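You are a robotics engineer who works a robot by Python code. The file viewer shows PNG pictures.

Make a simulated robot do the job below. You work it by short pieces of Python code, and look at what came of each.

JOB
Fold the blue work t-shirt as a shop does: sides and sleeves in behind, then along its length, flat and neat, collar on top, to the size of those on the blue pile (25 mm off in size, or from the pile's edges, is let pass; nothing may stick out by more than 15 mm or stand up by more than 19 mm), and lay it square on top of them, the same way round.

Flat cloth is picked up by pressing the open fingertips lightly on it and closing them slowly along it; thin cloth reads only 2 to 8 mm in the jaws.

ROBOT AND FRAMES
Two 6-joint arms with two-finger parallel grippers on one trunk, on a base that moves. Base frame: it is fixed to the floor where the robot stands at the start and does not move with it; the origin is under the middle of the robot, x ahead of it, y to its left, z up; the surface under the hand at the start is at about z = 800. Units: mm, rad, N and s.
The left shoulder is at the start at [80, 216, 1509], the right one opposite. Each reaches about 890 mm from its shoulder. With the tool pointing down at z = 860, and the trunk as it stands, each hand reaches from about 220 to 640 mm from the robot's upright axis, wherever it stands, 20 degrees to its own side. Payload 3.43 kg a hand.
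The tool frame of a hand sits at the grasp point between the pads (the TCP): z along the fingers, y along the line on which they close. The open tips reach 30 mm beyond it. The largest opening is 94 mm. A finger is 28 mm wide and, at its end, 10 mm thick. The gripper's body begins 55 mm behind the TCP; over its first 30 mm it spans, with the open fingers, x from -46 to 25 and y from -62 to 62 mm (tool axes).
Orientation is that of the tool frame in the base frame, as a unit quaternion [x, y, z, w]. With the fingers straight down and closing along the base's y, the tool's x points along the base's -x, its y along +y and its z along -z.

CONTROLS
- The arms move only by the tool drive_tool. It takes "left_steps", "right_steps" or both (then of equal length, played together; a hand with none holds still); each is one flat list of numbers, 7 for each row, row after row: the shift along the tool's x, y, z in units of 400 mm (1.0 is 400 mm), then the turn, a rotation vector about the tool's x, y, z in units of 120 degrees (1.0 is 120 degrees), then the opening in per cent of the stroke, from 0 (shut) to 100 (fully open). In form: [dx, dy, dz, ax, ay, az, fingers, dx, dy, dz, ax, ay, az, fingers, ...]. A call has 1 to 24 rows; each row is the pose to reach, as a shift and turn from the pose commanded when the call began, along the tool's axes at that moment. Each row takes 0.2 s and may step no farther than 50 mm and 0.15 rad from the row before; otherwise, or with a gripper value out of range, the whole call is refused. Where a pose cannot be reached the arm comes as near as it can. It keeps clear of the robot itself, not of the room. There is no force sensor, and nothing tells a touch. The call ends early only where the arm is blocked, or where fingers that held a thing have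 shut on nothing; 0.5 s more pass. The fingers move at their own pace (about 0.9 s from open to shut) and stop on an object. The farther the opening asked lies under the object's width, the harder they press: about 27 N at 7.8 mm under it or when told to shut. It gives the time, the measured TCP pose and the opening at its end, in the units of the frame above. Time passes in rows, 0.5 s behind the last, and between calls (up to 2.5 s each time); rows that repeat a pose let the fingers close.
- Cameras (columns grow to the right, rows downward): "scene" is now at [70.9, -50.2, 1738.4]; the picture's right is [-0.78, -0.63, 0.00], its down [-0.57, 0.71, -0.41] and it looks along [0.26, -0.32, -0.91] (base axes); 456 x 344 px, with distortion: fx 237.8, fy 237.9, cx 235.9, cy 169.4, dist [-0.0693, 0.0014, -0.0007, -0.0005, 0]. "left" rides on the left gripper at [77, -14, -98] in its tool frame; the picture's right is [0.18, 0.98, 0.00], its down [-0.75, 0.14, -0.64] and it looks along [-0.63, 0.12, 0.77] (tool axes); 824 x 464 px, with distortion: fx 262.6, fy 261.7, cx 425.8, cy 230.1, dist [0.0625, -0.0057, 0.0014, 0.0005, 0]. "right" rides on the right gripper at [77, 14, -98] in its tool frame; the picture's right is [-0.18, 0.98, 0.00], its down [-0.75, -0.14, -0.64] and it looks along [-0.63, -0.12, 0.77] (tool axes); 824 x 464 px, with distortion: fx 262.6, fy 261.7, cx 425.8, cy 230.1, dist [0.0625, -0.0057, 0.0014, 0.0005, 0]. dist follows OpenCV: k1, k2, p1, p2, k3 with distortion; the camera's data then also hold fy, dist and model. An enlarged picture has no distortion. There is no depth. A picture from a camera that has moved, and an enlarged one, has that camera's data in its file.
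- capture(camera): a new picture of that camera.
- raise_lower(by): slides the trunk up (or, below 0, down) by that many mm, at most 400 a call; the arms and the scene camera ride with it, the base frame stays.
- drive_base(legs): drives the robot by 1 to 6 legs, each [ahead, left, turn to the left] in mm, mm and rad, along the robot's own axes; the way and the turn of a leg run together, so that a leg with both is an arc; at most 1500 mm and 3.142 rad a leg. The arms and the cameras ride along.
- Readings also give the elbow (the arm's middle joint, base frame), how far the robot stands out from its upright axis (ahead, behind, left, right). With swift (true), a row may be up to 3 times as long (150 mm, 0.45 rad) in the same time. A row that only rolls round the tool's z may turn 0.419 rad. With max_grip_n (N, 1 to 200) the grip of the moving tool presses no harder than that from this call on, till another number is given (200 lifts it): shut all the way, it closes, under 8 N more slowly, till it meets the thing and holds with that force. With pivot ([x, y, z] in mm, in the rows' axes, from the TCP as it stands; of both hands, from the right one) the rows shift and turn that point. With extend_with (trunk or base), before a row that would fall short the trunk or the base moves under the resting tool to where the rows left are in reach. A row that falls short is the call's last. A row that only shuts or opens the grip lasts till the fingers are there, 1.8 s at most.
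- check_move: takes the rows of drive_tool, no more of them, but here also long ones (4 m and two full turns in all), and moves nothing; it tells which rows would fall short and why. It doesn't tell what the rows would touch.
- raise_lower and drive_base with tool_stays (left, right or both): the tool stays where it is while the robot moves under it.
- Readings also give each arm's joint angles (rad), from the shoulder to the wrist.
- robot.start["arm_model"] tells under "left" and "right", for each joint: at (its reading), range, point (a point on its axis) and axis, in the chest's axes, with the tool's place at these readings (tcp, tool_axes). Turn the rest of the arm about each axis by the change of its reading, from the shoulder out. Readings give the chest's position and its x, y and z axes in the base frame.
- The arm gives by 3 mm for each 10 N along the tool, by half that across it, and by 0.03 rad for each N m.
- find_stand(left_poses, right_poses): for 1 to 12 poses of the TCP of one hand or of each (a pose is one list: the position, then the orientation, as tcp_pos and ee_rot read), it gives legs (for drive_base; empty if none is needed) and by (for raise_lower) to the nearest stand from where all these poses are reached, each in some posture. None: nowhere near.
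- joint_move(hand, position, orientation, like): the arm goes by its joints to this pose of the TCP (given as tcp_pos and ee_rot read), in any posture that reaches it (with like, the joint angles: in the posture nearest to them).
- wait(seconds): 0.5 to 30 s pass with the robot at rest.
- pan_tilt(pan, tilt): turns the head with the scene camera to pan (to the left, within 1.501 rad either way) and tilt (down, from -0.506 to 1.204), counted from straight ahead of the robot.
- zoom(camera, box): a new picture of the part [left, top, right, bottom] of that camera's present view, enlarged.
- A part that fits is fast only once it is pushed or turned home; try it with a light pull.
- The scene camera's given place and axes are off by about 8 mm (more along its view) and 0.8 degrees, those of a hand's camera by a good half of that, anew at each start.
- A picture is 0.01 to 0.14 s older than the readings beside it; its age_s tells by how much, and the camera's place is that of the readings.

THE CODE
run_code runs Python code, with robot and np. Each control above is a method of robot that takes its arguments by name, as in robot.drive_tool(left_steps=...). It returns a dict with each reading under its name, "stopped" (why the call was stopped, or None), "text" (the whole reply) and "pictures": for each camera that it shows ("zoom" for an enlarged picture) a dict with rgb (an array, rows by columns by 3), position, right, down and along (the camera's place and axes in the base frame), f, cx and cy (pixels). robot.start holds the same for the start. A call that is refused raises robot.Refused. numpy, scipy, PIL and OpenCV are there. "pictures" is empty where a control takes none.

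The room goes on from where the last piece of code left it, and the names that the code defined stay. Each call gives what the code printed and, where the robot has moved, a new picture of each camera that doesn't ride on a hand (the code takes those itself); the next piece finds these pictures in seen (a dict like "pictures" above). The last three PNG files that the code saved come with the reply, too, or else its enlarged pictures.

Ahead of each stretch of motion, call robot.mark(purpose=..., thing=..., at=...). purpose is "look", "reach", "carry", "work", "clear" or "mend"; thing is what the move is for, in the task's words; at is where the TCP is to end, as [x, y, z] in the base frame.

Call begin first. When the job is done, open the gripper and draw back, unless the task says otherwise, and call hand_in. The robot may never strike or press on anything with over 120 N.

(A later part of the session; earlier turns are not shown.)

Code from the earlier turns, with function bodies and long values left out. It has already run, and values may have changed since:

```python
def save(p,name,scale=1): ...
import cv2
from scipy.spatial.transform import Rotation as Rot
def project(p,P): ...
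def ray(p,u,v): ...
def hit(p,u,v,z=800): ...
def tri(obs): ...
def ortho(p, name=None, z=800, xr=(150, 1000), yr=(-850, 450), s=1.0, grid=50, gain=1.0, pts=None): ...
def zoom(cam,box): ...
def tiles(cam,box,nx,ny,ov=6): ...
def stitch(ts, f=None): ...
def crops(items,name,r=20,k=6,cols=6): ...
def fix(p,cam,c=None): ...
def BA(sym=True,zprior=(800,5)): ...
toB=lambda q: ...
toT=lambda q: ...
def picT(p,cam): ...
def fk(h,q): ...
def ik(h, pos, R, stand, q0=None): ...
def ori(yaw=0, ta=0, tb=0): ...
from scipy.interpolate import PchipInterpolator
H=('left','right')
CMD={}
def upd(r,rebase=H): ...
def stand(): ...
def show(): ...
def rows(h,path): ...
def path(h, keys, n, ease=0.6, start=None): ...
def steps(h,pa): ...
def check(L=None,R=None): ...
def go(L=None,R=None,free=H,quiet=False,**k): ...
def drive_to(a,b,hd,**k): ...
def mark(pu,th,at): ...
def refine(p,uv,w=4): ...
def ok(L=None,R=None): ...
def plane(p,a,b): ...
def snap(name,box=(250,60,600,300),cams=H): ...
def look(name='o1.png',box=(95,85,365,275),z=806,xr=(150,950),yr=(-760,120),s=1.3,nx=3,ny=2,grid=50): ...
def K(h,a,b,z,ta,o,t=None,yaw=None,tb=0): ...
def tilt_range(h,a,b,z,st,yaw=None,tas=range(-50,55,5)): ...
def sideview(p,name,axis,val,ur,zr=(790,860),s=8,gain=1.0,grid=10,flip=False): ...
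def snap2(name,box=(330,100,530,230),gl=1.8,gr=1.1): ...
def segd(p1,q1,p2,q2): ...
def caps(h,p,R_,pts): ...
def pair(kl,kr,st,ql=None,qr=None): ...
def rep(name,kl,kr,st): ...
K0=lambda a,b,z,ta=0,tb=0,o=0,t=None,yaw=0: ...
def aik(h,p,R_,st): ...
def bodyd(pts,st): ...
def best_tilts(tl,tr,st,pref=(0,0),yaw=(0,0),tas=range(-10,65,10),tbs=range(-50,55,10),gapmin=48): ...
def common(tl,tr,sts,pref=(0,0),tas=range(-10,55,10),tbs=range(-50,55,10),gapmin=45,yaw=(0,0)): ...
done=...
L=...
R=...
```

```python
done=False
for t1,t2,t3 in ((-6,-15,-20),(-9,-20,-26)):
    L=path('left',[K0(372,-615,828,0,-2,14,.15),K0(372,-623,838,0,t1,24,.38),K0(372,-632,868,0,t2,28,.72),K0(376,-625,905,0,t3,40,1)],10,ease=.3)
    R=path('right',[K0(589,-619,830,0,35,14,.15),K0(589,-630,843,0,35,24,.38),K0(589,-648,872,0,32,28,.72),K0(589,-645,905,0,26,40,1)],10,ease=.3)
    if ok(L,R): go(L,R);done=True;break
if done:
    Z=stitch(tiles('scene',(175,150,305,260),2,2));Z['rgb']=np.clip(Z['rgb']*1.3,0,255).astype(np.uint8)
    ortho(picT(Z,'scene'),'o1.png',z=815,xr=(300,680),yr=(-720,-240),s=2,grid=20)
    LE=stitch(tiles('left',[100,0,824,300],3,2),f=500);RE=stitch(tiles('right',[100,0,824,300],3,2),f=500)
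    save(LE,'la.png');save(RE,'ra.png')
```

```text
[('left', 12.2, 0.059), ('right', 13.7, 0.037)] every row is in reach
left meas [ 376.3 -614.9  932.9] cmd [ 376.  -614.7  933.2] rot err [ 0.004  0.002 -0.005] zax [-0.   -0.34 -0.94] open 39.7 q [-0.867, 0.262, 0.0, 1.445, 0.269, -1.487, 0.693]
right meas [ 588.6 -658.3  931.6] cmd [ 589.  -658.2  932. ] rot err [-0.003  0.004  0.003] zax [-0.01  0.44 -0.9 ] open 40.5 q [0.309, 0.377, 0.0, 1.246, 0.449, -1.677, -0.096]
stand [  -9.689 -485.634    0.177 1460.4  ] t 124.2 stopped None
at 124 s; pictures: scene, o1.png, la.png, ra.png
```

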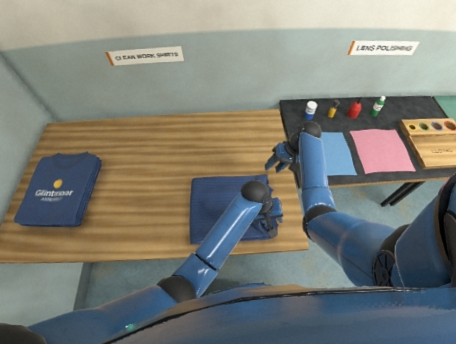

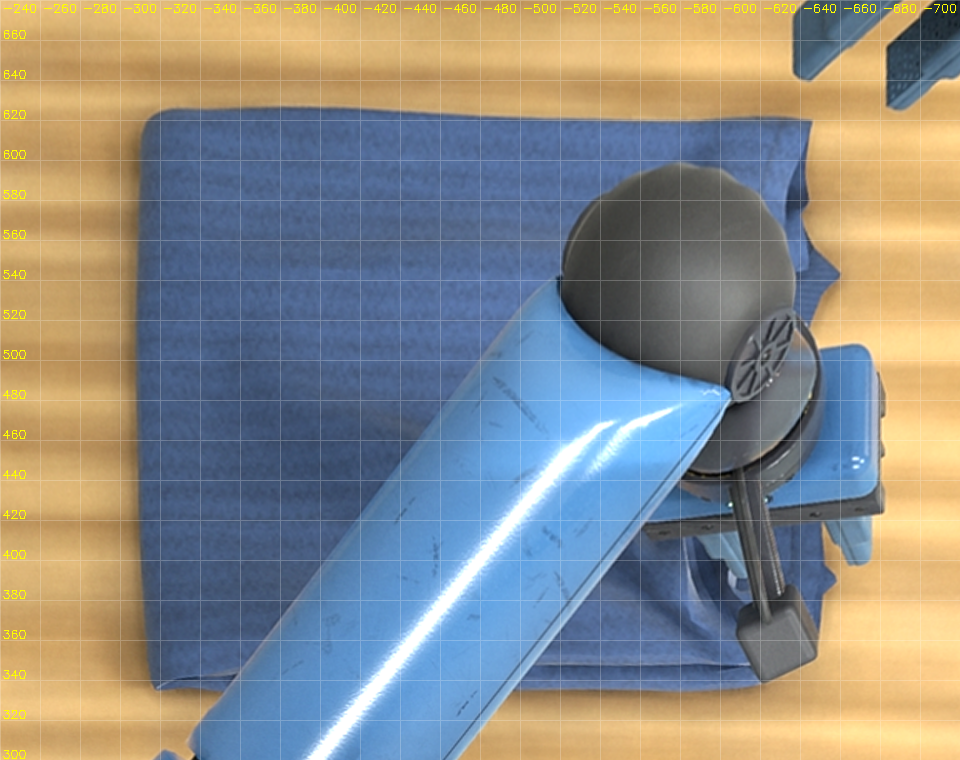

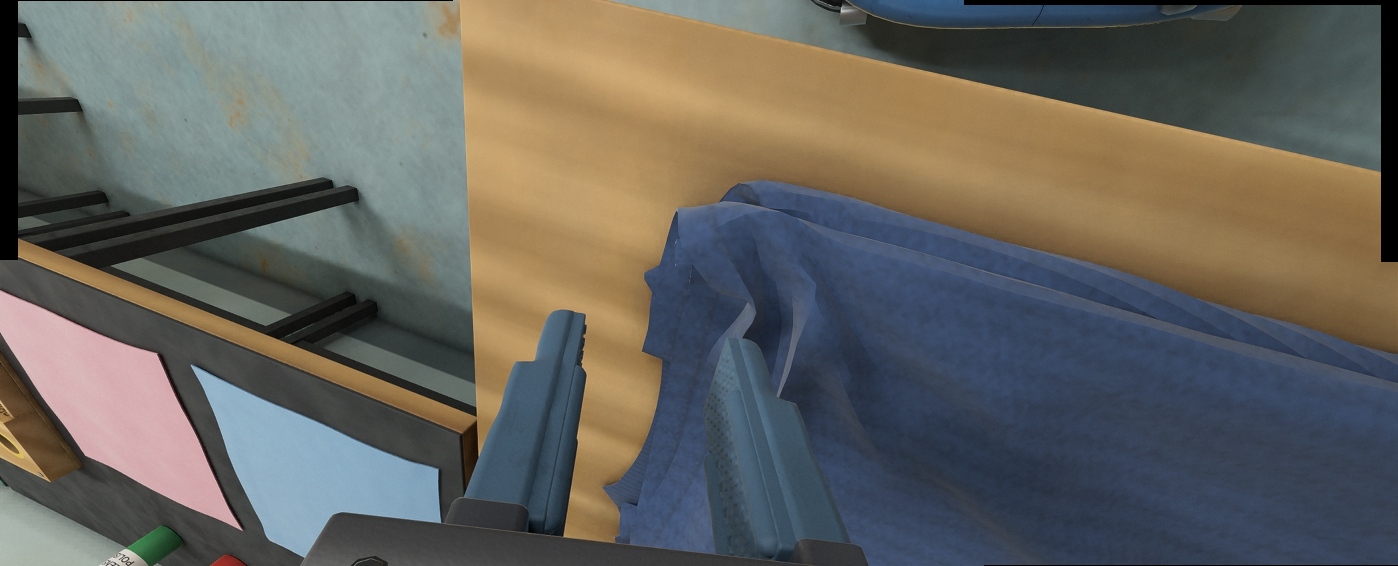

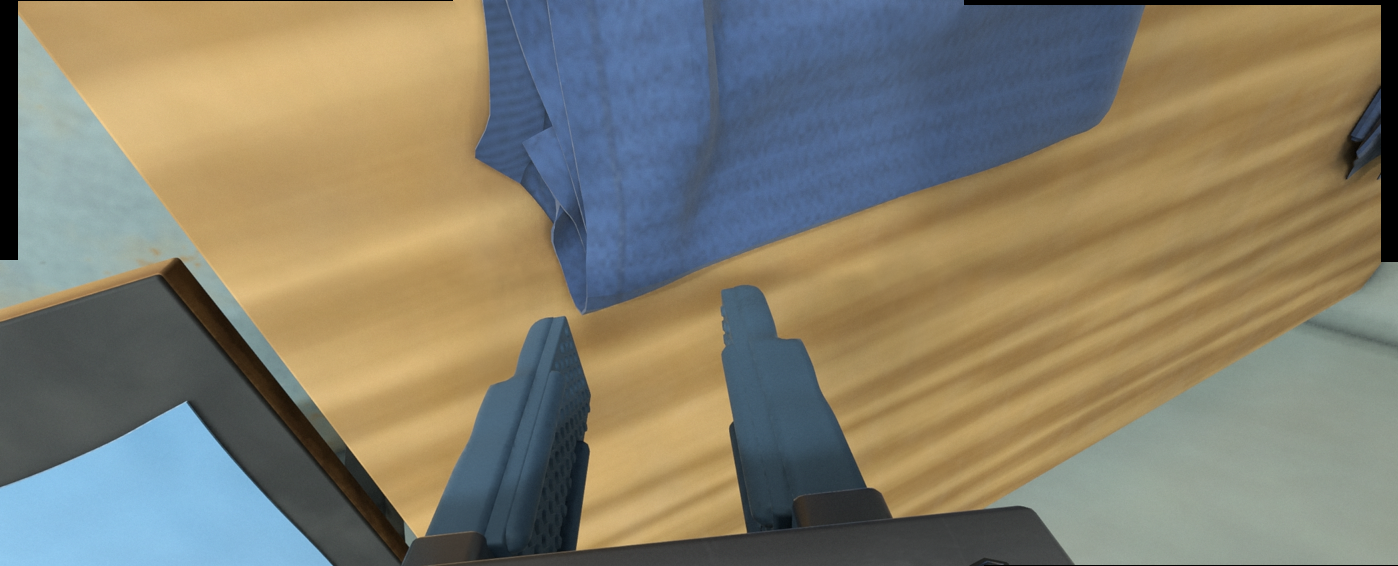

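```python
def PK(h,C,psi,lam,tw=0,o=0,t=None,s=214):
    # hand on the fold: C = middle of the fold (a,b,z), psi = turn of the package, lam = lean about the fold, tw = lean along it
    Rz=Rot.from_euler('z',psi,degrees=True).as_matrix();R_=Rz@ori(0,tw,lam)
    tp=np.array(C,float)+(1 if h=='right' else -1)*s/2*Rz[:,0]
    k=(tp-30*R_[:,2],R_,o);return k if t is None else k+(t,)
def pk_best(C,psi,st,pref=0,gapmin=38,lams=range(-50,75,10),tws=(0,10,-10,20,-20,30)):
    cand=[]
    for h in H:
        c=[]
        for lam in lams:
            for tw in tws:
                p,R_,_=PK(h,C,psi,lam,tw);o=aik(h,p,R_,st)
                if o and o[0]>.05 and bodyd(o[1],st)>190: c.append((np.hypot(3*tw,lam-pref),lam,tw,caps(h,p,R_,o[1])))
        c.sort(key=lambda x:x[0]);cand.append(c[:10])
    prs=sorted(((a[0]+b[0],i,j) for i,a in enumerate(cand[0]) for j,b in enumerate(cand[1])))
    for cst,i,j in prs[:40]:
        a,b=cand[0][i],cand[1][j];g=min(segd(x[0],x[1],y[0],y[1])-x[2]-y[2] for x in a[3] for y in b[3])
        if g>=gapmin: return (a[1:3],b[1:3],int(g))
    return None,len(cand[0]),len(cand[1])
for F in [(0,-330,10,1400),(0,-380,10,1370),(40,-400,20,1400),(-10,-400,20,1350)]:
    st=np.array([F[0],F[1],np.radians(F[2]),F[3]]);hi=st.copy();hi[3]=1505
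    print(F,'grasp',pk_best((482,-320,812),0,st,-30),'low',pk_best((490,-320,900),0,st,-20))
    for C,psi,pf in(((500,-320,1030),0,0),((540,-310,1130),0,0),((570,-300,1180),-15,20),((600,-290,1215),-45,40),((640,-280,1235),-80,50)):
        print('    ',C,psi,pk_best(C,psi,hi,pf))
for E in [(-40,140,0,1505),(-80,140,0,1505),(0,150,0,1505),(-40,120,8,1505)]:
    st=np.array([E[0],E[1],np.radians(E[2]),E[3]]);print(E)
    for C,pf in(((640,268,1235),50),((805,268,1200),40),((740,268,1135),40),((620,268,1025),45),((520,268,925),55),((455,268,864),60)):
        print('    ',C,pk_best(C,-92,st,pf))
```

```text
(0, -330, 10, 1400) grasp ((-30, 0), (-20, 0), 47) low ((-20, 0), (-10, 0), 39)
     (500, -320, 1030) 0 ((-10, 0), (10, 0), 50)
     (540, -310, 1130) 0 ((-40, 0), (20, 0), 97)
     (570, -300, 1180) -15 ((-40, 20), (30, 0), 141)
     (600, -290, 1215) -45 ((50, 0), (40, 0), 47)
     (640, -280, 1235) -80 ((50, 0), (50, 0), 44)
(0, -380, 10, 1370) grasp ((-30, 0), (-20, 0), 47) low ((-20, 0), (-10, 0), 47)
     (500, -320, 1030) 0 ((-20, 0), (0, 0), 54)
     (540, -310, 1130) 0 ((-50, 0), (0, 0), 95)
     (570, -300, 1180) -15 ((20, 30), (20, 0), 83)
     (600, -290, 1215) -45 ((50, 0), (40, 0), 47)
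     (640, -280, 1235) -80 ((50, 0), (50, 0), 44)
(40, -400, 20, 1400) grasp ((-30, 0), (-30, 0), 44) low ((-20, 0), (-10, 0), 47)
     (500, -320, 1030) 0 ((-20, 0), (0, 0), 54)
     (540, -310, 1130) 0 ((-40, 10), (30, 0), 128)
     (570, -300, 1180) -15 ((20, 30), (30, 0), 106)
     (600, -290, 1215) -45 ((50, 0), (40, 0), 47)
     (640, -280, 1235) -80 ((50, 0), (50, 0), 44)
(-10, -400, 20, 1350) grasp ((-30, 0), (-30, 0), 44) low ((-30, 0), (0, 0), 66)
     (500, -320, 1030) 0 ((-20, 0), (0, 0), 54)
     (540, -310, 1130) 0 ((-30, 10), (20, 0), 99)
     (570, -300, 1180) -15 ((40, 20), (30, 0), 45)
     (600, -290, 1215) -45 ((40, 0), (40, 0), 44)
     (640, -280, 1235) -80 ((50, 0), (50, 0), 44)
(-40, 140, 0, 1505)
     (640, 268, 1235) ((50, 0), (50, 0), 44)
     (805, 268, 1200) ((40, 0), (40, 0), 44)
     (740, 268, 1135) ((40, 0), (40, 0), 44)
     (620, 268, 1025) ((40, 0), (40, 0), 44)
     (520, 268, 925) ((50, 0), (50, 0), 44)
     (455, 268, 864) ((50, 0), (60, 0), 47)
(-80, 140, 0, 1505)
     (640, 268, 1235) ((50, 0), (50, 0), 44)
     (805, 268, 1200) ((40, 0), (60, 0), 54)
     (740, 268, 1135) ((40, 0), (40, 0), 44)
     (620, 268, 1025) ((40, 0), (40, 0), 44)
     (520, 268, 925) ((50, 0), (50, 0), 44)
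     (455, 268, 864) ((50, 0), (60, 0), 47)
(0, 150, 0, 1505)
     (640, 268, 1235) ((50, 0), (50, 0), 44)
     (805, 268, 1200) ((40, 0), (40, 0), 44)
     (740, 268, 1135) ((40, 0), (40, 0), 44)
     (620, 268, 1025) ((40, 0), (40, 0), 44)
     (520, 268, 925) ((50, 0), (50, 0), 44)
     (455, 268, 864) ((50, 0), (60, 0), 47)
(-40, 120, 8, 1505)
     (640, 268, 1235) ((50, 0), (50, 0), 44)
     (805, 268, 1200) ((40, 0), (40, 0), 44)
     (740, 268, 1135) ((40, 0), (40, 0), 44)
     (620, 268, 1025) ((40, 0), (40, 0), 44)
     (520, 268, 925) ((50, 0), (50, 0), 44)
     (455, 268, 864) ((50, 0), (60, 0), 47)
at 124 s; pictures: none, as the robot has not moved
```

```python
mark('reach','folded blue work t-shirt: its folded end',(589,-303,840))
r=drive_to(22,-380,np.radians(15))
L=path('left',[K0(375,-300,915,0,-30,50)],12,ease=.6)
R=path('right',[K0(591,-300,915,0,-28,50)],12,ease=.6)
if ok(L,R):
    go(L,R)
    Z=stitch(tiles('scene',(180,150,340,280),3,2));Z['rgb']=np.clip(Z['rgb']*1.3,0,255).astype(np.uint8)
    ortho(picT(Z,'scene'),'o1.png',z=815,xr=(300,680),yr=(-720,-240),s=2,grid=20)
    LE=stitch(tiles('left',[0,0,724,300],3,2),f=500);RE=stitch(tiles('right',[0,0,724,300],3,2),f=500)
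    save(LE,'la.png');save(RE,'ra.png')
```

```text
left meas [ 416.  -474.7  933.2] cmd [ 416.  -474.7  933.2] rot err [0. 0. 0.] zax [ 0.03 -0.34 -0.94] open 39.7 q [-0.871, 0.258, 0.0, 1.45, 0.265, -1.484, 0.696]
right meas [ 632.3 -499.4  931.6] cmd [ 632.3 -499.4  931.6] rot err [0. 0. 0.] zax [-0.04  0.43 -0.9 ] open 40.5 q [0.309, 0.377, 0.0, 1.244, 0.449, -1.677, -0.098]
stand [  21.362 -377.58     0.263 1460.4  ] t 126.0 stopped None
[('left', 25.5, 0.025), ('right', 28.5, 0.123)] every row is in reach
left meas [ 374.4 -287.1  941.7] cmd [ 375. -285.  941.] rot err [ 0.006 -0.001  0.003] zax [ 0.   -0.49 -0.87] open 50.6 q [-0.365, -0.061, 0.0, 1.822, 0.517, -1.682, 0.185]
right meas [ 590.7 -287.9  941.6] cmd [ 591.  -285.9  941.5] rot err [ 0.003  0.    -0.   ] zax [-0.   -0.47 -0.88] open 49.1 q [-0.449, 0.735, 0.0, 0.654, -0.367, -1.712, 0.719]
stand [  20.925 -380.585    0.263 1460.4  ] t 128.8 stopped None
at 129 s; pictures: scene, o1.png, la.png, ra.png
```

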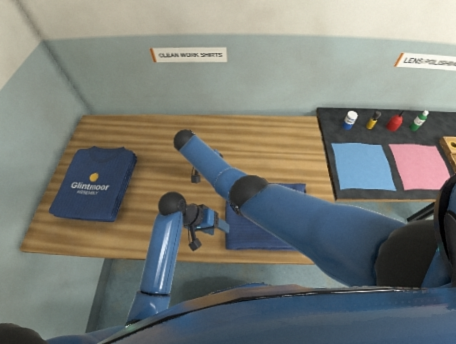

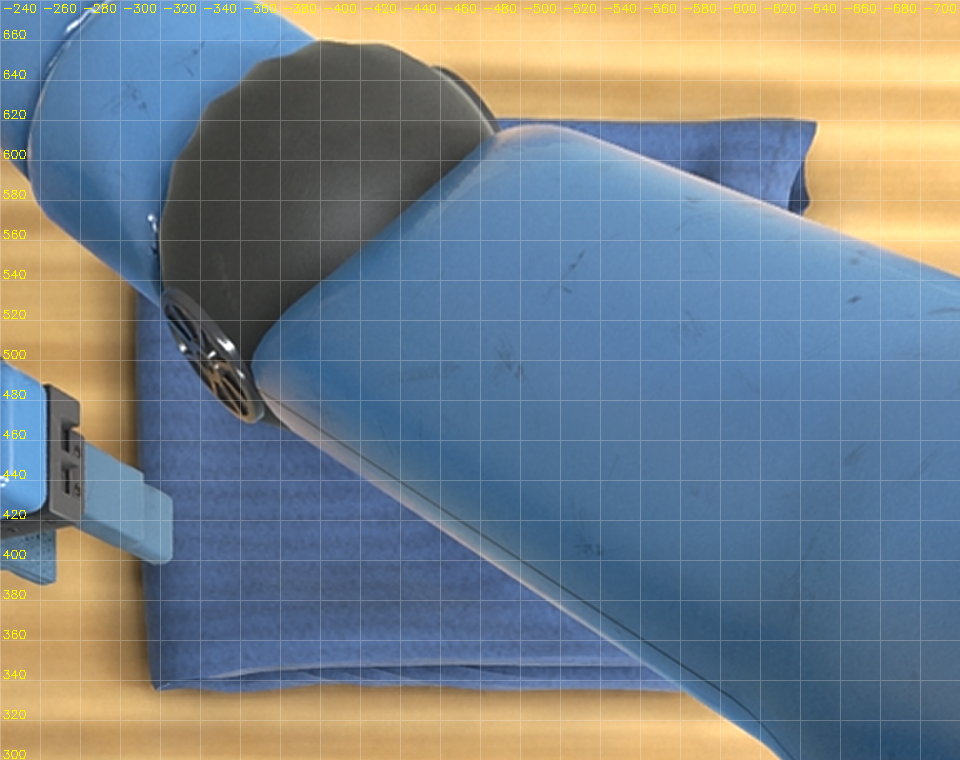

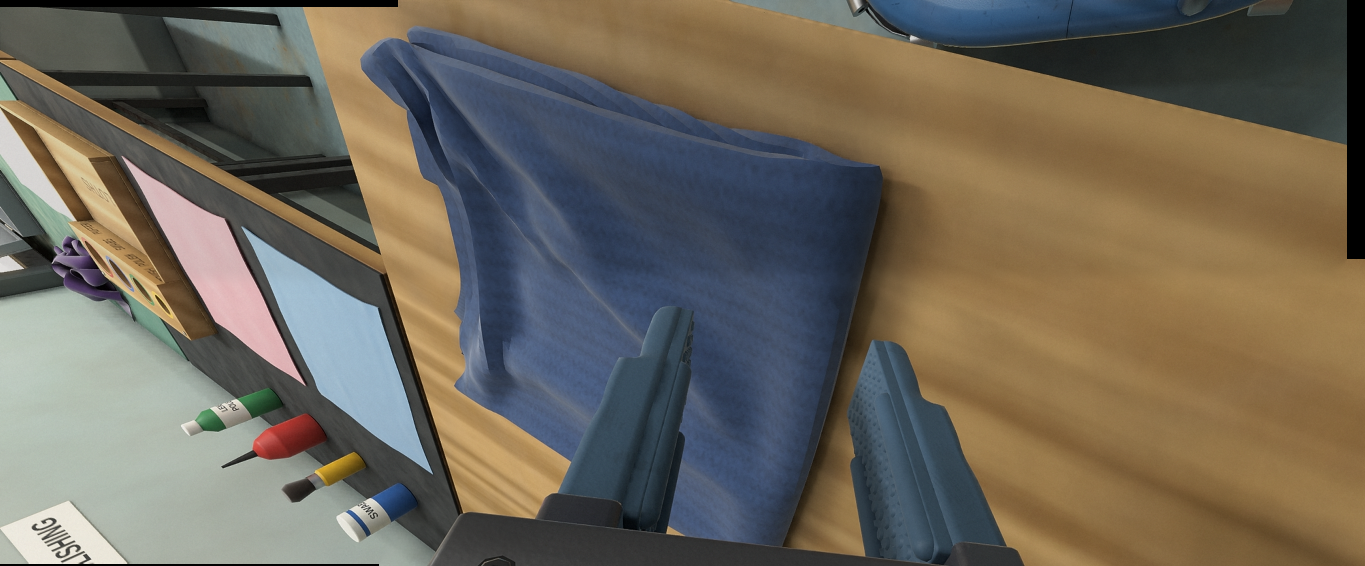

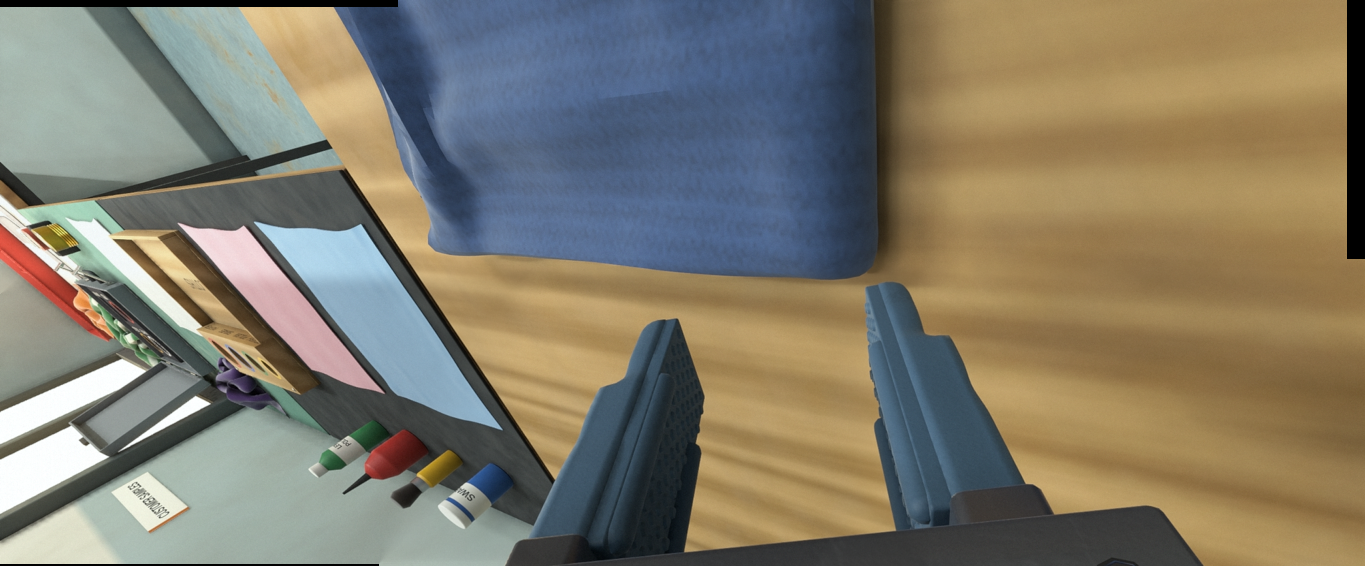

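```python
r=robot.raise_lower(by=-70);upd(r);show()
LF=stitch(tiles('left',[150,0,650,280],3,2),f=700);RF=stitch(tiles('right',[150,0,650,280],3,2),f=700)
for p,n in((LF,'la.png'),(RF,'ra.png')):
    q=dict(p);q['rgb']=np.clip(p['rgb']*1.35,0,255).astype(np.uint8);save(q,n)
def edge_pts(p,rows_,c0,c1):
    # where blue meets wood along picture rows
    out=[]
    for v in rows_:
        x=p['rgb'][v,c0:c1].astype(float);d=cv2.GaussianBlur((x[:,2]-x[:,0])[None],(0,0),1)[0]
        i=np.where((d[:-1]>0)&(d[1:]<=0))[0]
        if len(i): out.append((c0+i[-1]+d[i[-1]]/(d[i[-1]]-d[i[-1]+1]),v))
    return out
for nm,p,cam,rows_,c0,c1 in(('LE',LE,'left',(200,260,320),780,900),('RE',RE,'right',(100,160,220),800,900)):
    for u,v in edge_pts(p,rows_,c0,c1): print(nm,[hit(picT(p,cam),u,v,z).round(1)[:2] for z in(806,812)])
```

```text
left meas [ 374.9 -287.3  872.2] cmd [ 374.9 -287.3  872.2] rot err [0. 0. 0.] zax [ 0.   -0.49 -0.87] open 50.6 q [-0.365, -0.061, 0.0, 1.822, 0.517, -1.682, 0.185]
right meas [ 590.1 -288.5  872.3] cmd [ 590.1 -288.5  872.3] rot err [0. 0. 0.] zax [-0.   -0.47 -0.88] open 49.1 q [-0.449, 0.731, 0.0, 0.663, -0.365, -1.717, 0.717]
stand [  20.904 -381.094    0.263 1390.9  ] t 130.2 stopped None
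LE [array([ 348.6, -315.3]), array([ 347.2, -313.6])]
LE [array([ 375.6, -313.6]), array([ 373.5, -312. ])]
LE [array([ 407., -312.]), array([ 404.1, -310.4])]
RE [array([ 553. , -309.8]), array([ 552. , -307.6])]
RE [array([ 574.3, -310.6]), array([ 572.7, -308.3])]
RE [array([ 598.8, -311.6]), array([ 596.5, -309.3])]
at 130 s; pictures: scene, la.png, ra.png
```

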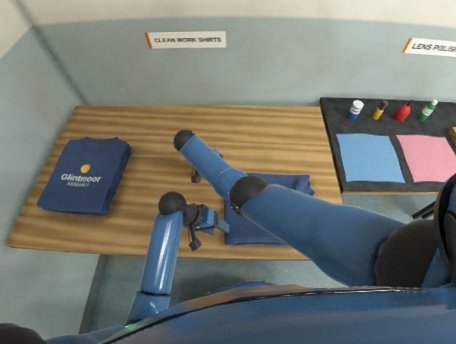

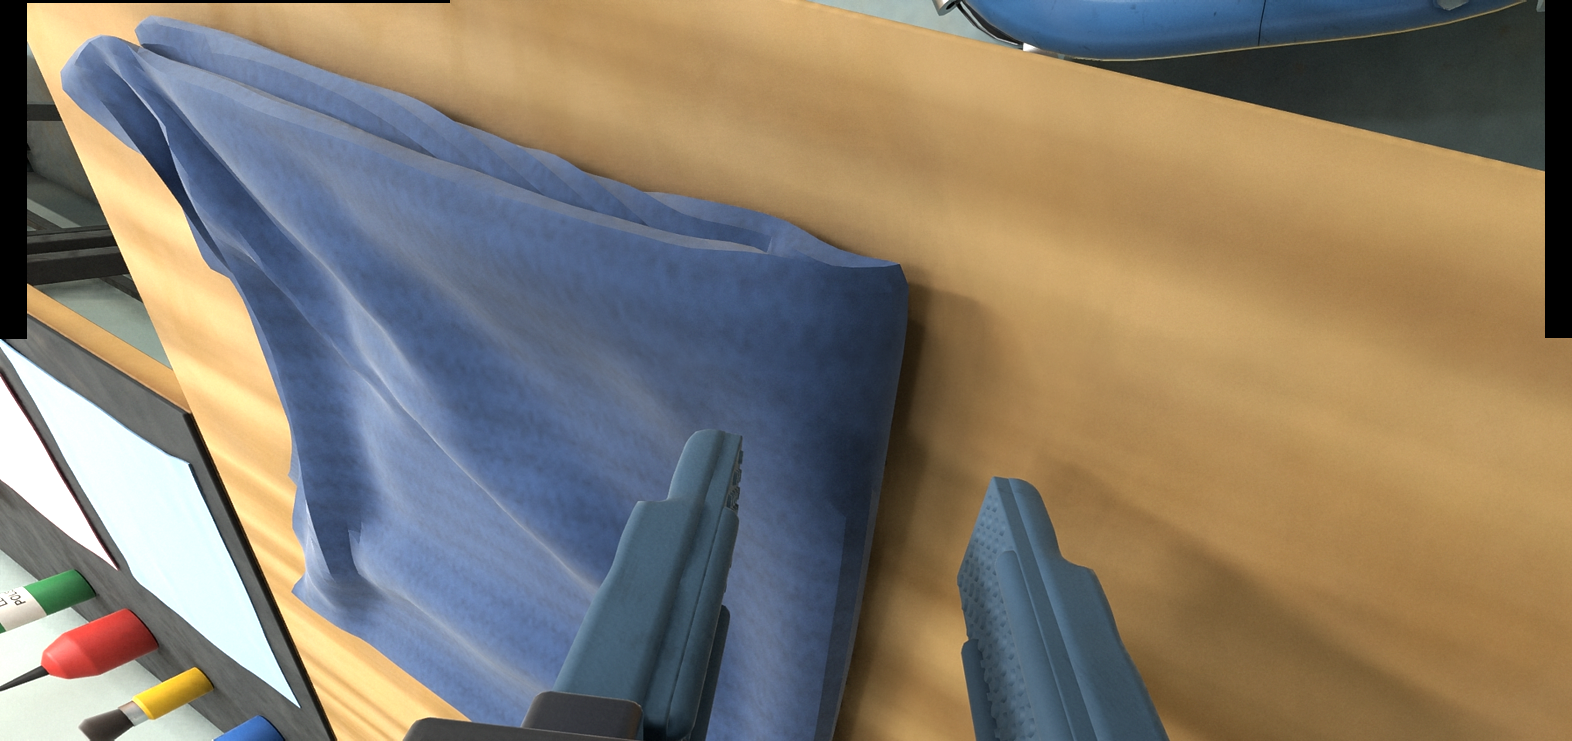

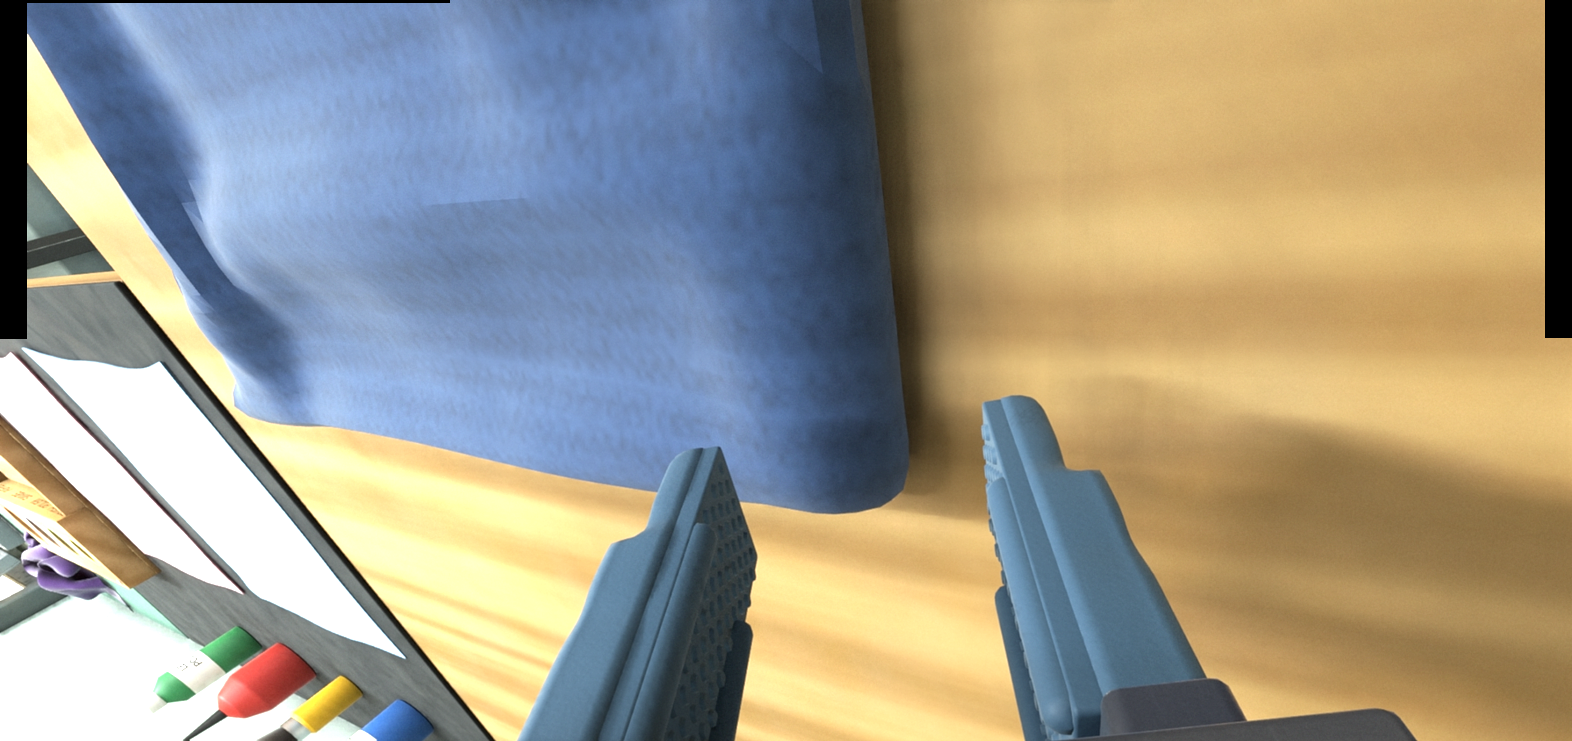

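```python
def sweep(ps,xr,yr,zr,s=1.5,win=9,dz=1.0):
    zs_=np.arange(zr[0],zr[1],dz);sc=[]
    gs=[]
    for p in ps:
        q=dict(p);q['rgb']=p['rgb'].astype(np.float32).sum(2);gs.append(q)
    xs=np.arange(xr[1],xr[0],-1/s);ys=np.arange(yr[1],yr[0],-1/s);X,Y=np.meshgrid(xs,ys,indexing='ij')
    for z in zs_:
        ims=[]
        for q in gs:
            uv=np.nan_to_num(project(q,np.stack([X,Y,np.full_like(X,z)],-1)),nan=-10).astype(np.float32)
            im=np.log(cv2.remap(q['rgb'],uv[...,0],uv[...,1],cv2.INTER_LINEAR)+5)
            ims.append(cv2.GaussianBlur(im,(0,0),.7*s)-cv2.GaussianBlur(im,(0,0),3*s))
        B=lambda a:cv2.GaussianBlur(a,(0,0),win*s/2)
        t=0;n=0
        for i in range(len(ims)):
            for j in range(i):
                t=t+B(ims[i]*ims[j])/np.sqrt(B(ims[i]**2)*B(ims[j]**2)+1e-12);n+=1
        sc.append(t/n)
    sc=np.array(sc);return xs,ys,zs_[sc.argmax(0)],sc.max(0)
def table(xs,ys,Zm,C,da,db,thr=.55):
    ia=range(da//2,len(xs),da);ib=range(db//2,len(ys),db)
    print('     '+' '.join('%5d'%round(ys[j]) for j in ib))
    for i in ia: print('%4d '%round(xs[i])+' '.join(('%5.0f'%Zm[i,j] if C[i,j]>thr else '    .') for j in ib))
table(*sweep([picT(LE,'left'),picT(LF,'left')],(335,400),(-400,-295),(795,845),s=2),20,14)
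table(*sweep([picT(RE,'right'),picT(RF,'right')],(545,620),(-400,-295),(795,845),s=2),20,14)
```

```text
-298  -306  -312  -320  -326  -334  -340  -348  -354  -362  -368  -376  -382  -390  -396
 395   806   811   811   825   828   826     .     .     .     .     .     .   824   823   822
 385   814   812   810   809   830   828     .     .     .     .     .   829   827   827   827
 375   795   810   810   810   832   831   829     .     .   833   833   833   833   832     .
 365   798   809   811   811   833   833   834   835   835   837   836   837   838   838   838
 355   805   809   811   811   832   834   836   837   838   838   838   839   839   840   840
 345   800   801   809   811   832   834   836   831   829   821   818   833   828   826   832
      -298  -306  -312  -320  -326  -334  -340  -348  -354  -362  -368  -376  -382  -390  -396
 615   802     .   821   821   825   827   827   826     .     .     .     .     .   832   831
 605   817   813   812   825   827   829     .     .     .     .     .     .     .   833   832
 595   800   812   812   831   834   835   833     .     .     .     .     .   831   831   830
 585   809   810   811   829   834   835   834   832   829   829   828   827   827   827   826
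 575   808   809   810   830   834   834   833   832   830   829   828   827   826   825   825
 565   809   810   810   830   833   834   833   831   830   828   827   827   826   826   825
 555   809   810   810   830   833   833   833   832   830   829   828   828   827   826   826
at 130 s; pictures: none, as the robot has not moved
```

```python
L=path('left',[K0(375,-318,832,0,-30,50,.6),K0(375,-326,817.5,0,-30,50,1)],7,ease=.8)
R=path('right',[K0(588,-315,832,0,-29,50,.6),K0(588,-322.5,817.5,0,-29,50,1)],7,ease=.8)
if ok(L,R):
    go(L,R,free=());zs=snap2('h.png',box=(280,40,580,240),gl=1.5,gr=1.4)
```

```text
[('left', 9.2, 0.003), ('right', 8.6, 0.008)] every row is in reach
left meas [ 374.7 -310.7  843.9] cmd [ 375.  -311.   843.5] rot err [ 0.    -0.002 -0.007] zax [-0.   -0.5  -0.87] open 50.4 q [-0.429, -0.052, 0.0, 1.721, 0.517, -1.574, 0.188]
right meas [ 588.6 -308.1  843.3] cmd [ 588.  -308.   843.7] rot err [-0.001  0.001 -0.001] zax [-0.   -0.49 -0.87] open 49.1 q [-0.429, 0.731, 0.0, 0.56, -0.384, -1.628, 0.737]
stand [  20.774 -380.912    0.263 1390.9  ] t 131.8 stopped None
at 132 s; pictures: scene, h.png
```

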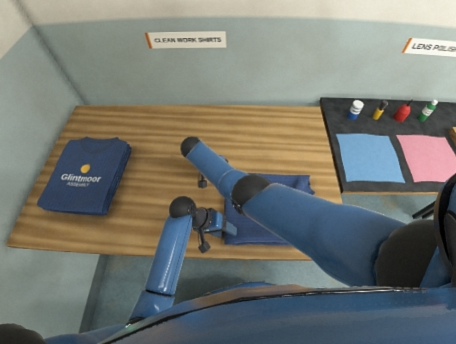

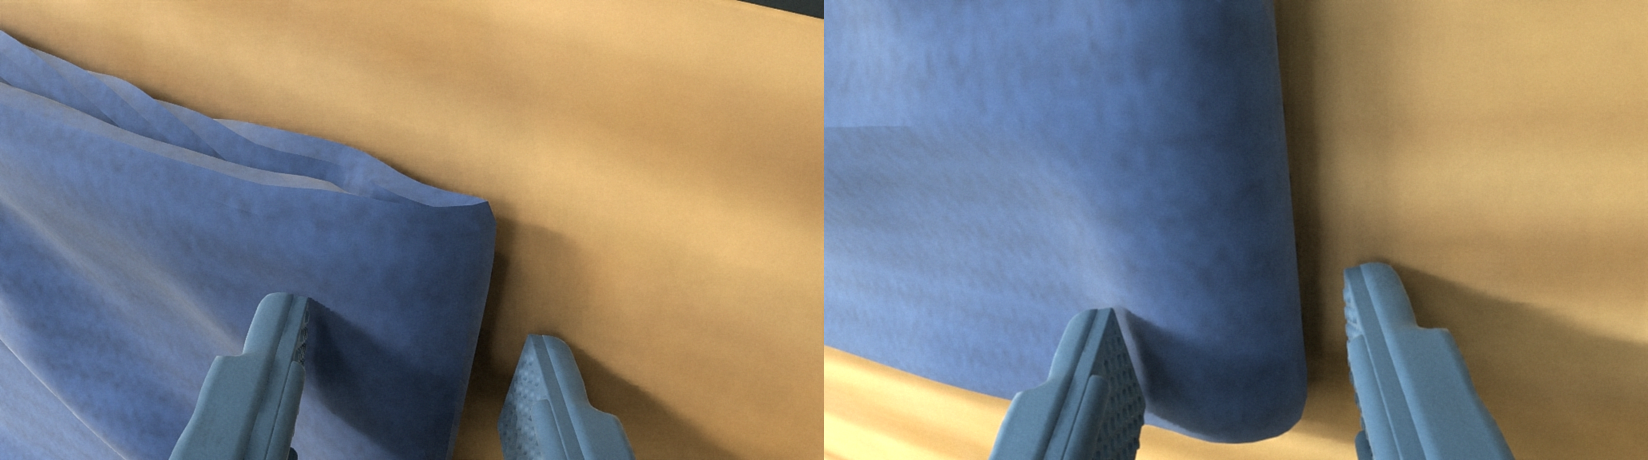

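```python
mark('work','folded blue work t-shirt: grip its folded end',(588,-313,833))
ops=[44,38,32,26,20,14,0,0];zc=[817,815.5,814,812.5,811,809.5,807.5,806.8];db=[0,1,2,3,4,5,5.5,5.5]
L=[K0(375,-326-d,z,0,-30,o) for d,z,o in zip(db,zc,ops)];R=[K0(588,-322.5-d,z,0,-29,o) for d,z,o in zip(db,zc,ops)]
if ok(L,R):
    go(L,R,free=());zs=snap2('h.png',box=(280,40,580,240),gl=1.5,gr=1.4)
```

```text
[('left', 2.1, 0.0), ('right', 2.1, 0.0)] every row is in reach
left meas [ 374.7 -315.9  835.4] cmd [ 375.  -316.5  832.8] rot err [-0.006 -0.004 -0.004] zax [ 0.   -0.51 -0.86] open 7.8 q [-0.442, -0.047, 0.0, 1.686, 0.52, -1.541, 0.183]
right meas [ 588.9 -311.9  836.2] cmd [ 588.  -313.5  833. ] rot err [-0.011 -0.005 -0.002] zax [ 0.   -0.49 -0.87] open 9.0 q [-0.426, 0.756, 0.0, 0.482, -0.393, -1.581, 0.757]
stand [  19.064 -380.979    0.263 1390.9  ] t 134.3 stopped None
at 135 s; pictures: scene, h.png
```

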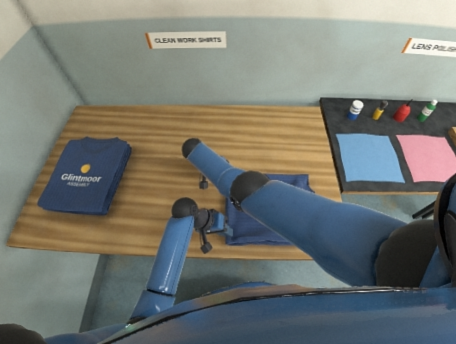

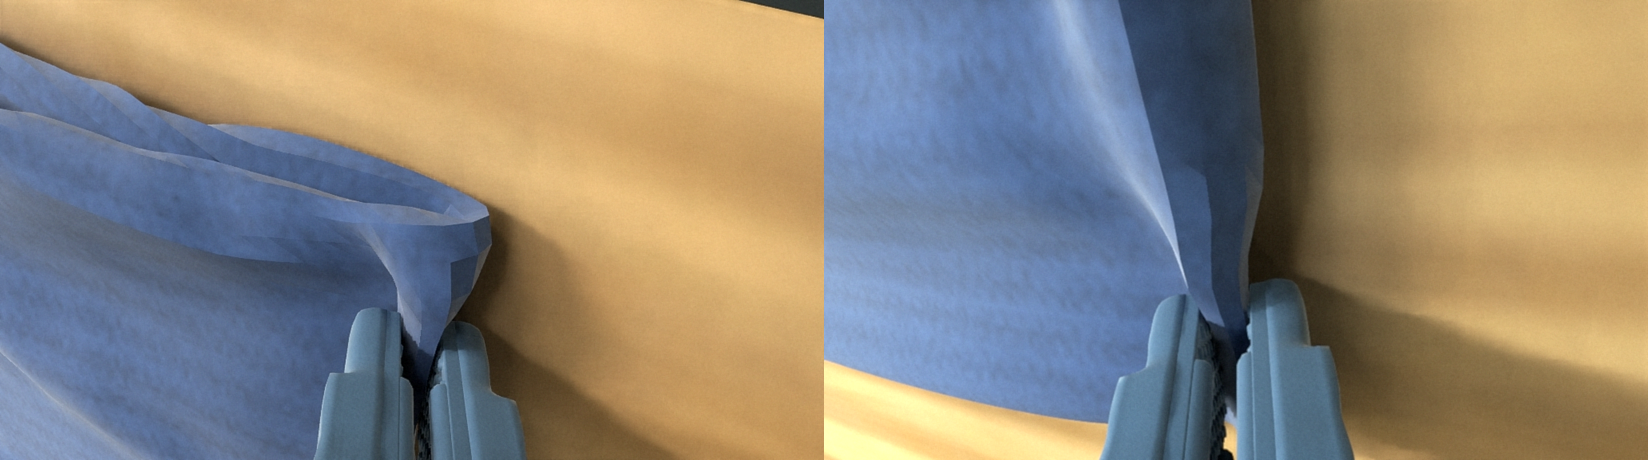

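```python
mark('carry','folded blue work t-shirt: to the blue pile',(620,-390,1260))
r=robot.raise_lower(by=115);upd(r);show()
Z=stitch(tiles('scene',(180,150,340,280),3,2));Z['rgb']=np.clip(Z['rgb']*1.3,0,255).astype(np.uint8);save(Z,'s.png')
zs=snap2('h.png',box=(0,0,824,464),gl=1.3,gr=1.3)
S_=213
def both(keys,n,ease=.4):
    # keys: (C,psi,(lamL,twL),(lamR,twR),t)
    return [path(h,[PK(h,C,psi,*(l if h=='left' else r_),o=0,t=t,s=S_) for C,psi,l,r_,t in keys],n,ease=ease) for h in H]
def span(L,R):
    d=[np.linalg.norm(a[0]+30*a[1][:,2]-b[0]-30*b[1][:,2]) for a,b in zip(L,R)];return np.round([min(d),max(d)],1)
for lk in ([(-10,5),(22,20),(42,10),(50,0)],[(-15,5),(15,28),(42,15),(50,0)],[(-15,0),(20,30),(48,10),(52,0)]):
    L,R=both([((500,-322,1030),0,lk[0],(8,0),.24),((545,-308,1125),-12,lk[1],(25,0),.48),((590,-295,1190),-45,lk[2],(42,0),.72),((640,-262,1235),-77,lk[3],(50,0),1)],24,ease=.3)
    print(span(L,R),ok(L,R))
```

```text
left meas [ 375.3 -316.7  947.1] cmd [ 375.3 -316.7  947.1] rot err [0. 0. 0.] zax [-0.   -0.5  -0.87] open 7.3 q [-0.447, -0.047, 0.0, 1.684, 0.515, -1.539, 0.187]
right meas [ 588.2 -313.1  946.8] cmd [ 588.2 -313.1  946.8] rot err [0. 0. 0.] zax [ 0.   -0.49 -0.87] open 7.8 q [-0.424, 0.737, 0.0, 0.515, -0.389, -1.59, 0.749]
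stand [  21.268 -380.834    0.263 1504.5  ] t 136.6 stopped None
[('left', 25.9, 0.146), ('right', 23.2, 0.145)] every row is in reach
[207.8 217.7] True
[('left', 25.8, 0.155), ('right', 23.2, 0.145)] every row is in reach
[208.6 217.5] False
[('left', 25.7, 0.184), ('right', 23.2, 0.145)] every row is in reach
[208.8 217.1] False
at 137 s; pictures: scene, s.png, h.png
```

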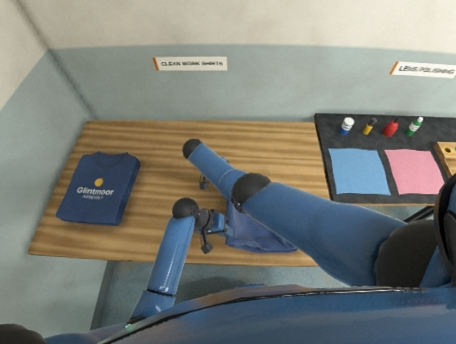

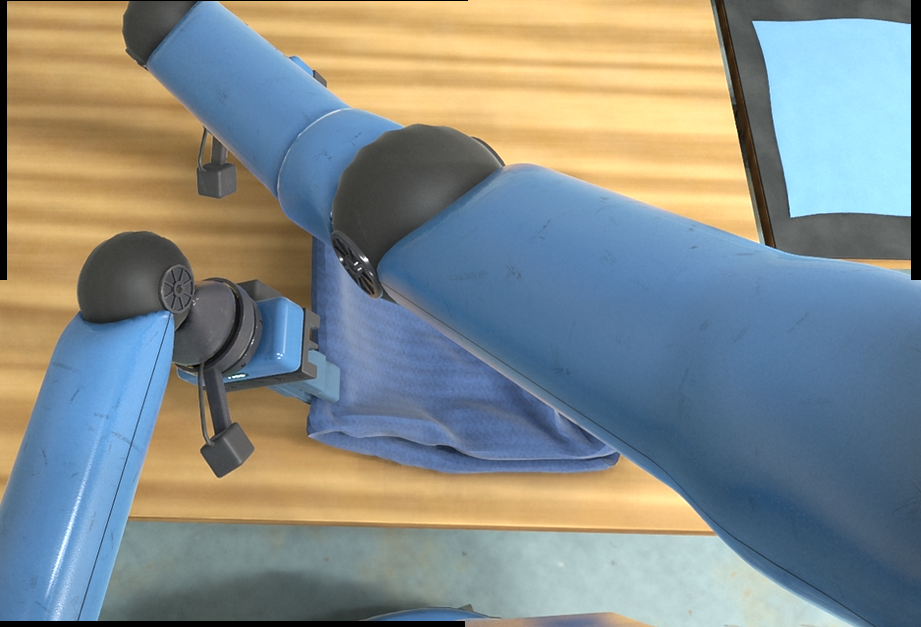

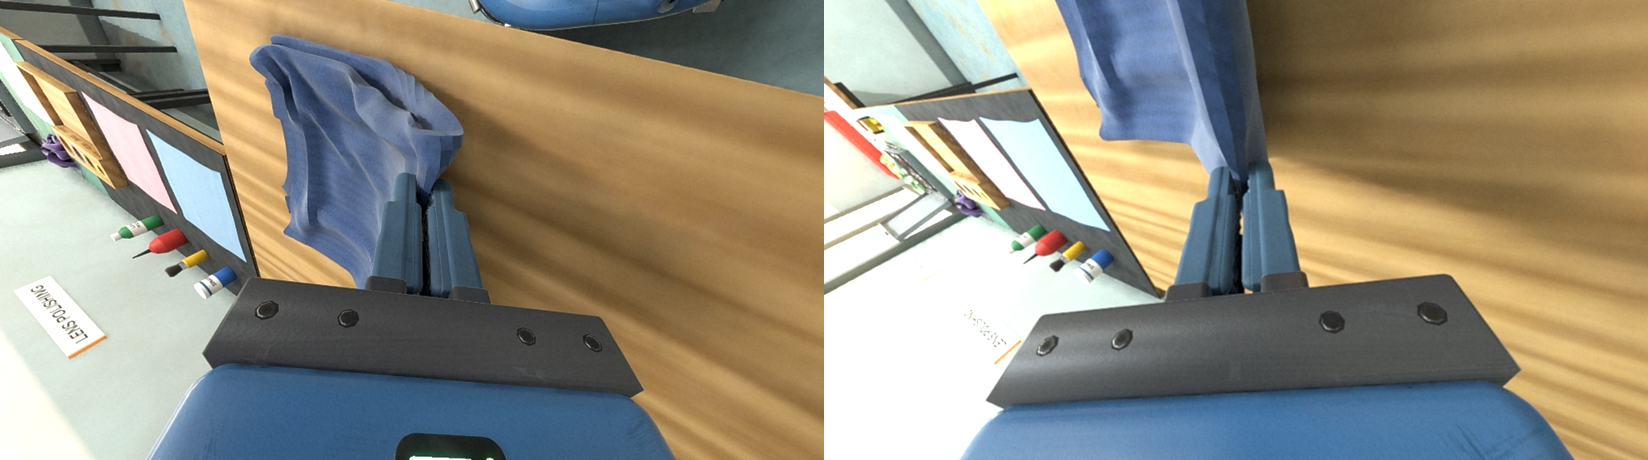

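```python
def pkpath(keys,n,ease=.4,o=0):
    # keys: (t,a,b,z,psi,lamL,twL,lamR,twR), the first is where the hands are
    Kk=np.array(keys,float);t=np.arange(1,n+1)/n;t=np.clip(t-ease*np.sin(2*np.pi*t)/(2*np.pi),0,1)
    V=PchipInterpolator(Kk[:,0],Kk[:,1:])(t)
    return [[PK(h,v[:3],v[3],*(v[4:6] if h=='left' else v[6:8]),o=o,s=S_) for v in V] for h in H]
def tips(): return [CMD[h][0]+30*CMD[h][1][:,2] for h in H]
tl,tr=tips();C0=(tl+tr)/2;psi0=np.degrees(np.arctan2(*(tr-tl)[[1,0]]));print(tl,tr,C0,psi0,np.linalg.norm(tr-tl))
done=False
for l1,l2,l3 in (((-8,5),(20,20),(40,10)),((-8,8),(18,26),(40,14))):
    L,R=pkpath([(0,*C0,psi0*.5,-30,0,-29,0),(.24,498,-322,1030,0,*l1,2,0),(.48,545,-295,1125,-12,*l2,24,0),(.73,610,-215,1195,-43,*l3,41,0),(1,680,-85,1235,-77,50,0,50,0)],24,ease=.2)
    if ok(L,R): print(span(L,R));go(L,R);done=True;break
if done:
    Z=stitch(tiles('scene',(100,60,340,260),3,2));Z['rgb']=np.clip(Z['rgb']*1.3,0,255).astype(np.uint8);save(Z,'s.png')
    zs=snap2('h.png',box=(0,0,824,464),gl=1.3,gr=1.3)
```

```text
[ 375.22168706 -331.7657179   921.14737381] [ 588.27462733 -327.79006793  920.63597764] [ 481.7481572  -329.77789291  920.89167573] 1.069037253741658 213.09064426570342
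[('left', 35.4, 0.139), ('right', 21.0, 0.131)] every row is in reach
[213. 213.]
left meas [ 632.1   14.3 1255.1] cmd [ 633.7   13.6 1254.3] rot err [-0.  0. -0.] zax [ 0.75  0.17 -0.64] open 6.7 q [0.03, 0.473, 0.0, 1.845, 0.051, -1.449, -1.62]
right meas [ 681.3 -194.7 1255.8] cmd [ 681.6 -193.9 1254.3] rot err [ 0.001 -0.005  0.003] zax [ 0.75  0.18 -0.64] open 6.7 q [-0.473, 0.581, 0.0, 1.649, -0.386, -1.429, 1.967]
stand [  21.133 -381.261    0.263 1504.5  ] t 142.6 stopped None
at 145 s; pictures: scene, s.png, h.png
```

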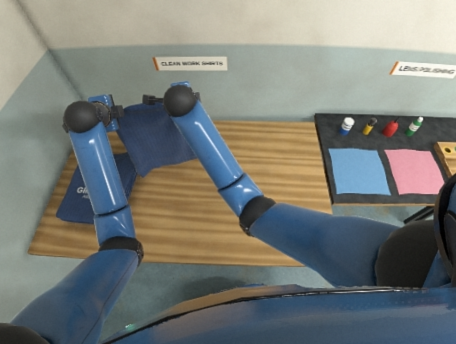

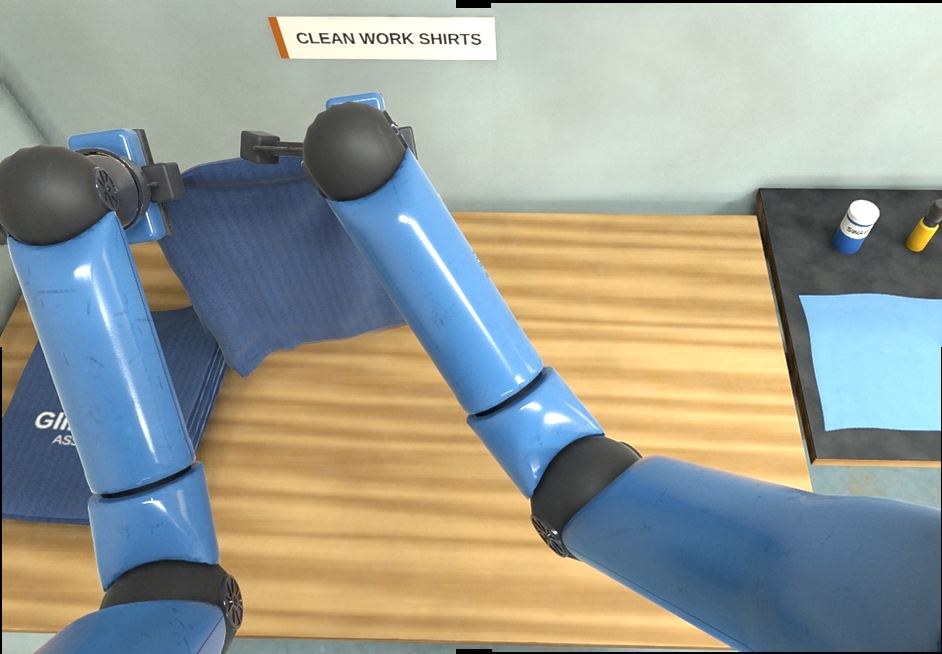

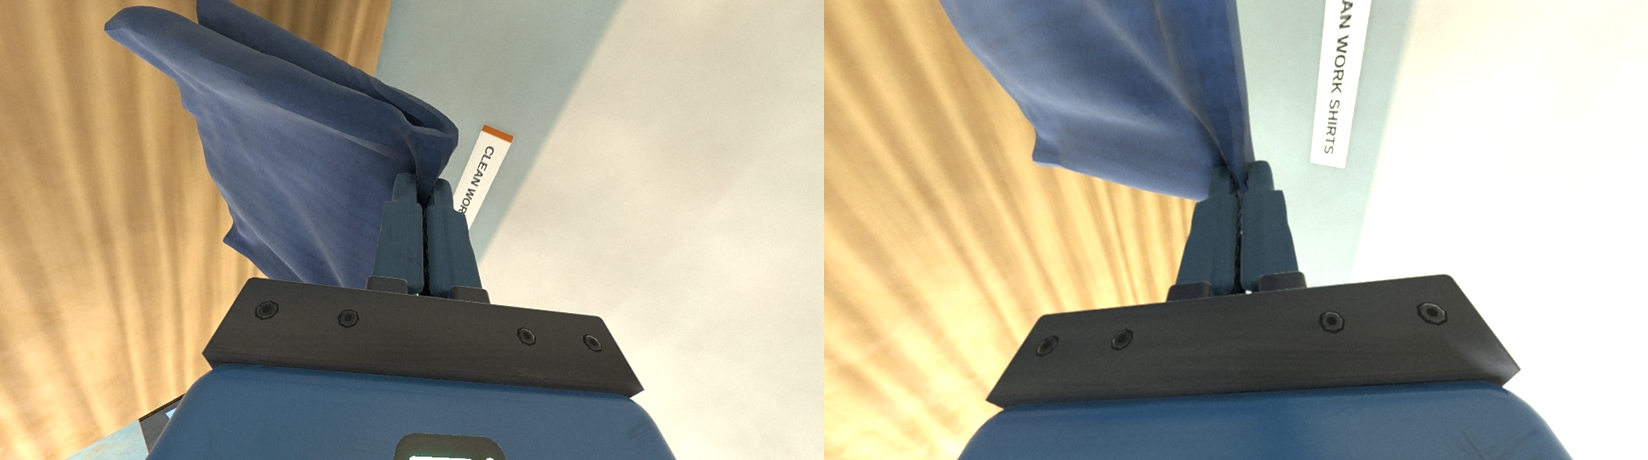

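```python
mark('carry','folded blue work t-shirt: to the blue pile',(680,258,1255))
r=drive_to(-20,140,0)
tl,tr=tips();C0=(tl+tr)/2;psi0=np.degrees(np.arctan2(*(tr-tl)[[1,0]]));print(C0,psi0)
SP=stitch(tiles('scene',(60,60,300,260),3,3));q=dict(SP);q['rgb']=np.clip(SP['rgb']*1.4,0,255).astype(np.uint8);save(q,'s.png')
LP=stitch(tiles('left',[0,0,560,330],2,2),f=450);RP=stitch(tiles('right',[0,0,560,330],2,2),f=450)
save(LP,'la.png');save(RP,'ra.png')
```

```text
left meas [ 668.7  368.7 1254.6] cmd [ 668.7  368.7 1254.6] rot err [0. 0. 0.] zax [ 0.76 -0.02 -0.64] open 6.7 q [0.03, 0.471, 0.0, 1.843, 0.051, -1.447, -1.618]
right meas [ 663.2  153.7 1255.6] cmd [ 663.2  153.7 1255.6] rot err [0. 0. 0.] zax [ 0.77 -0.02 -0.64] open 6.7 q [-0.471, 0.581, 0.0, 1.649, -0.384, -1.429, 1.967]
stand [ -22.696  141.391    0.005 1504.5  ] t 148.7 stopped None
[ 688.94848874  260.5843191  1235.84899375] -91.45358465187597
at 150 s; pictures: scene, s.png, la.png, ra.png
```

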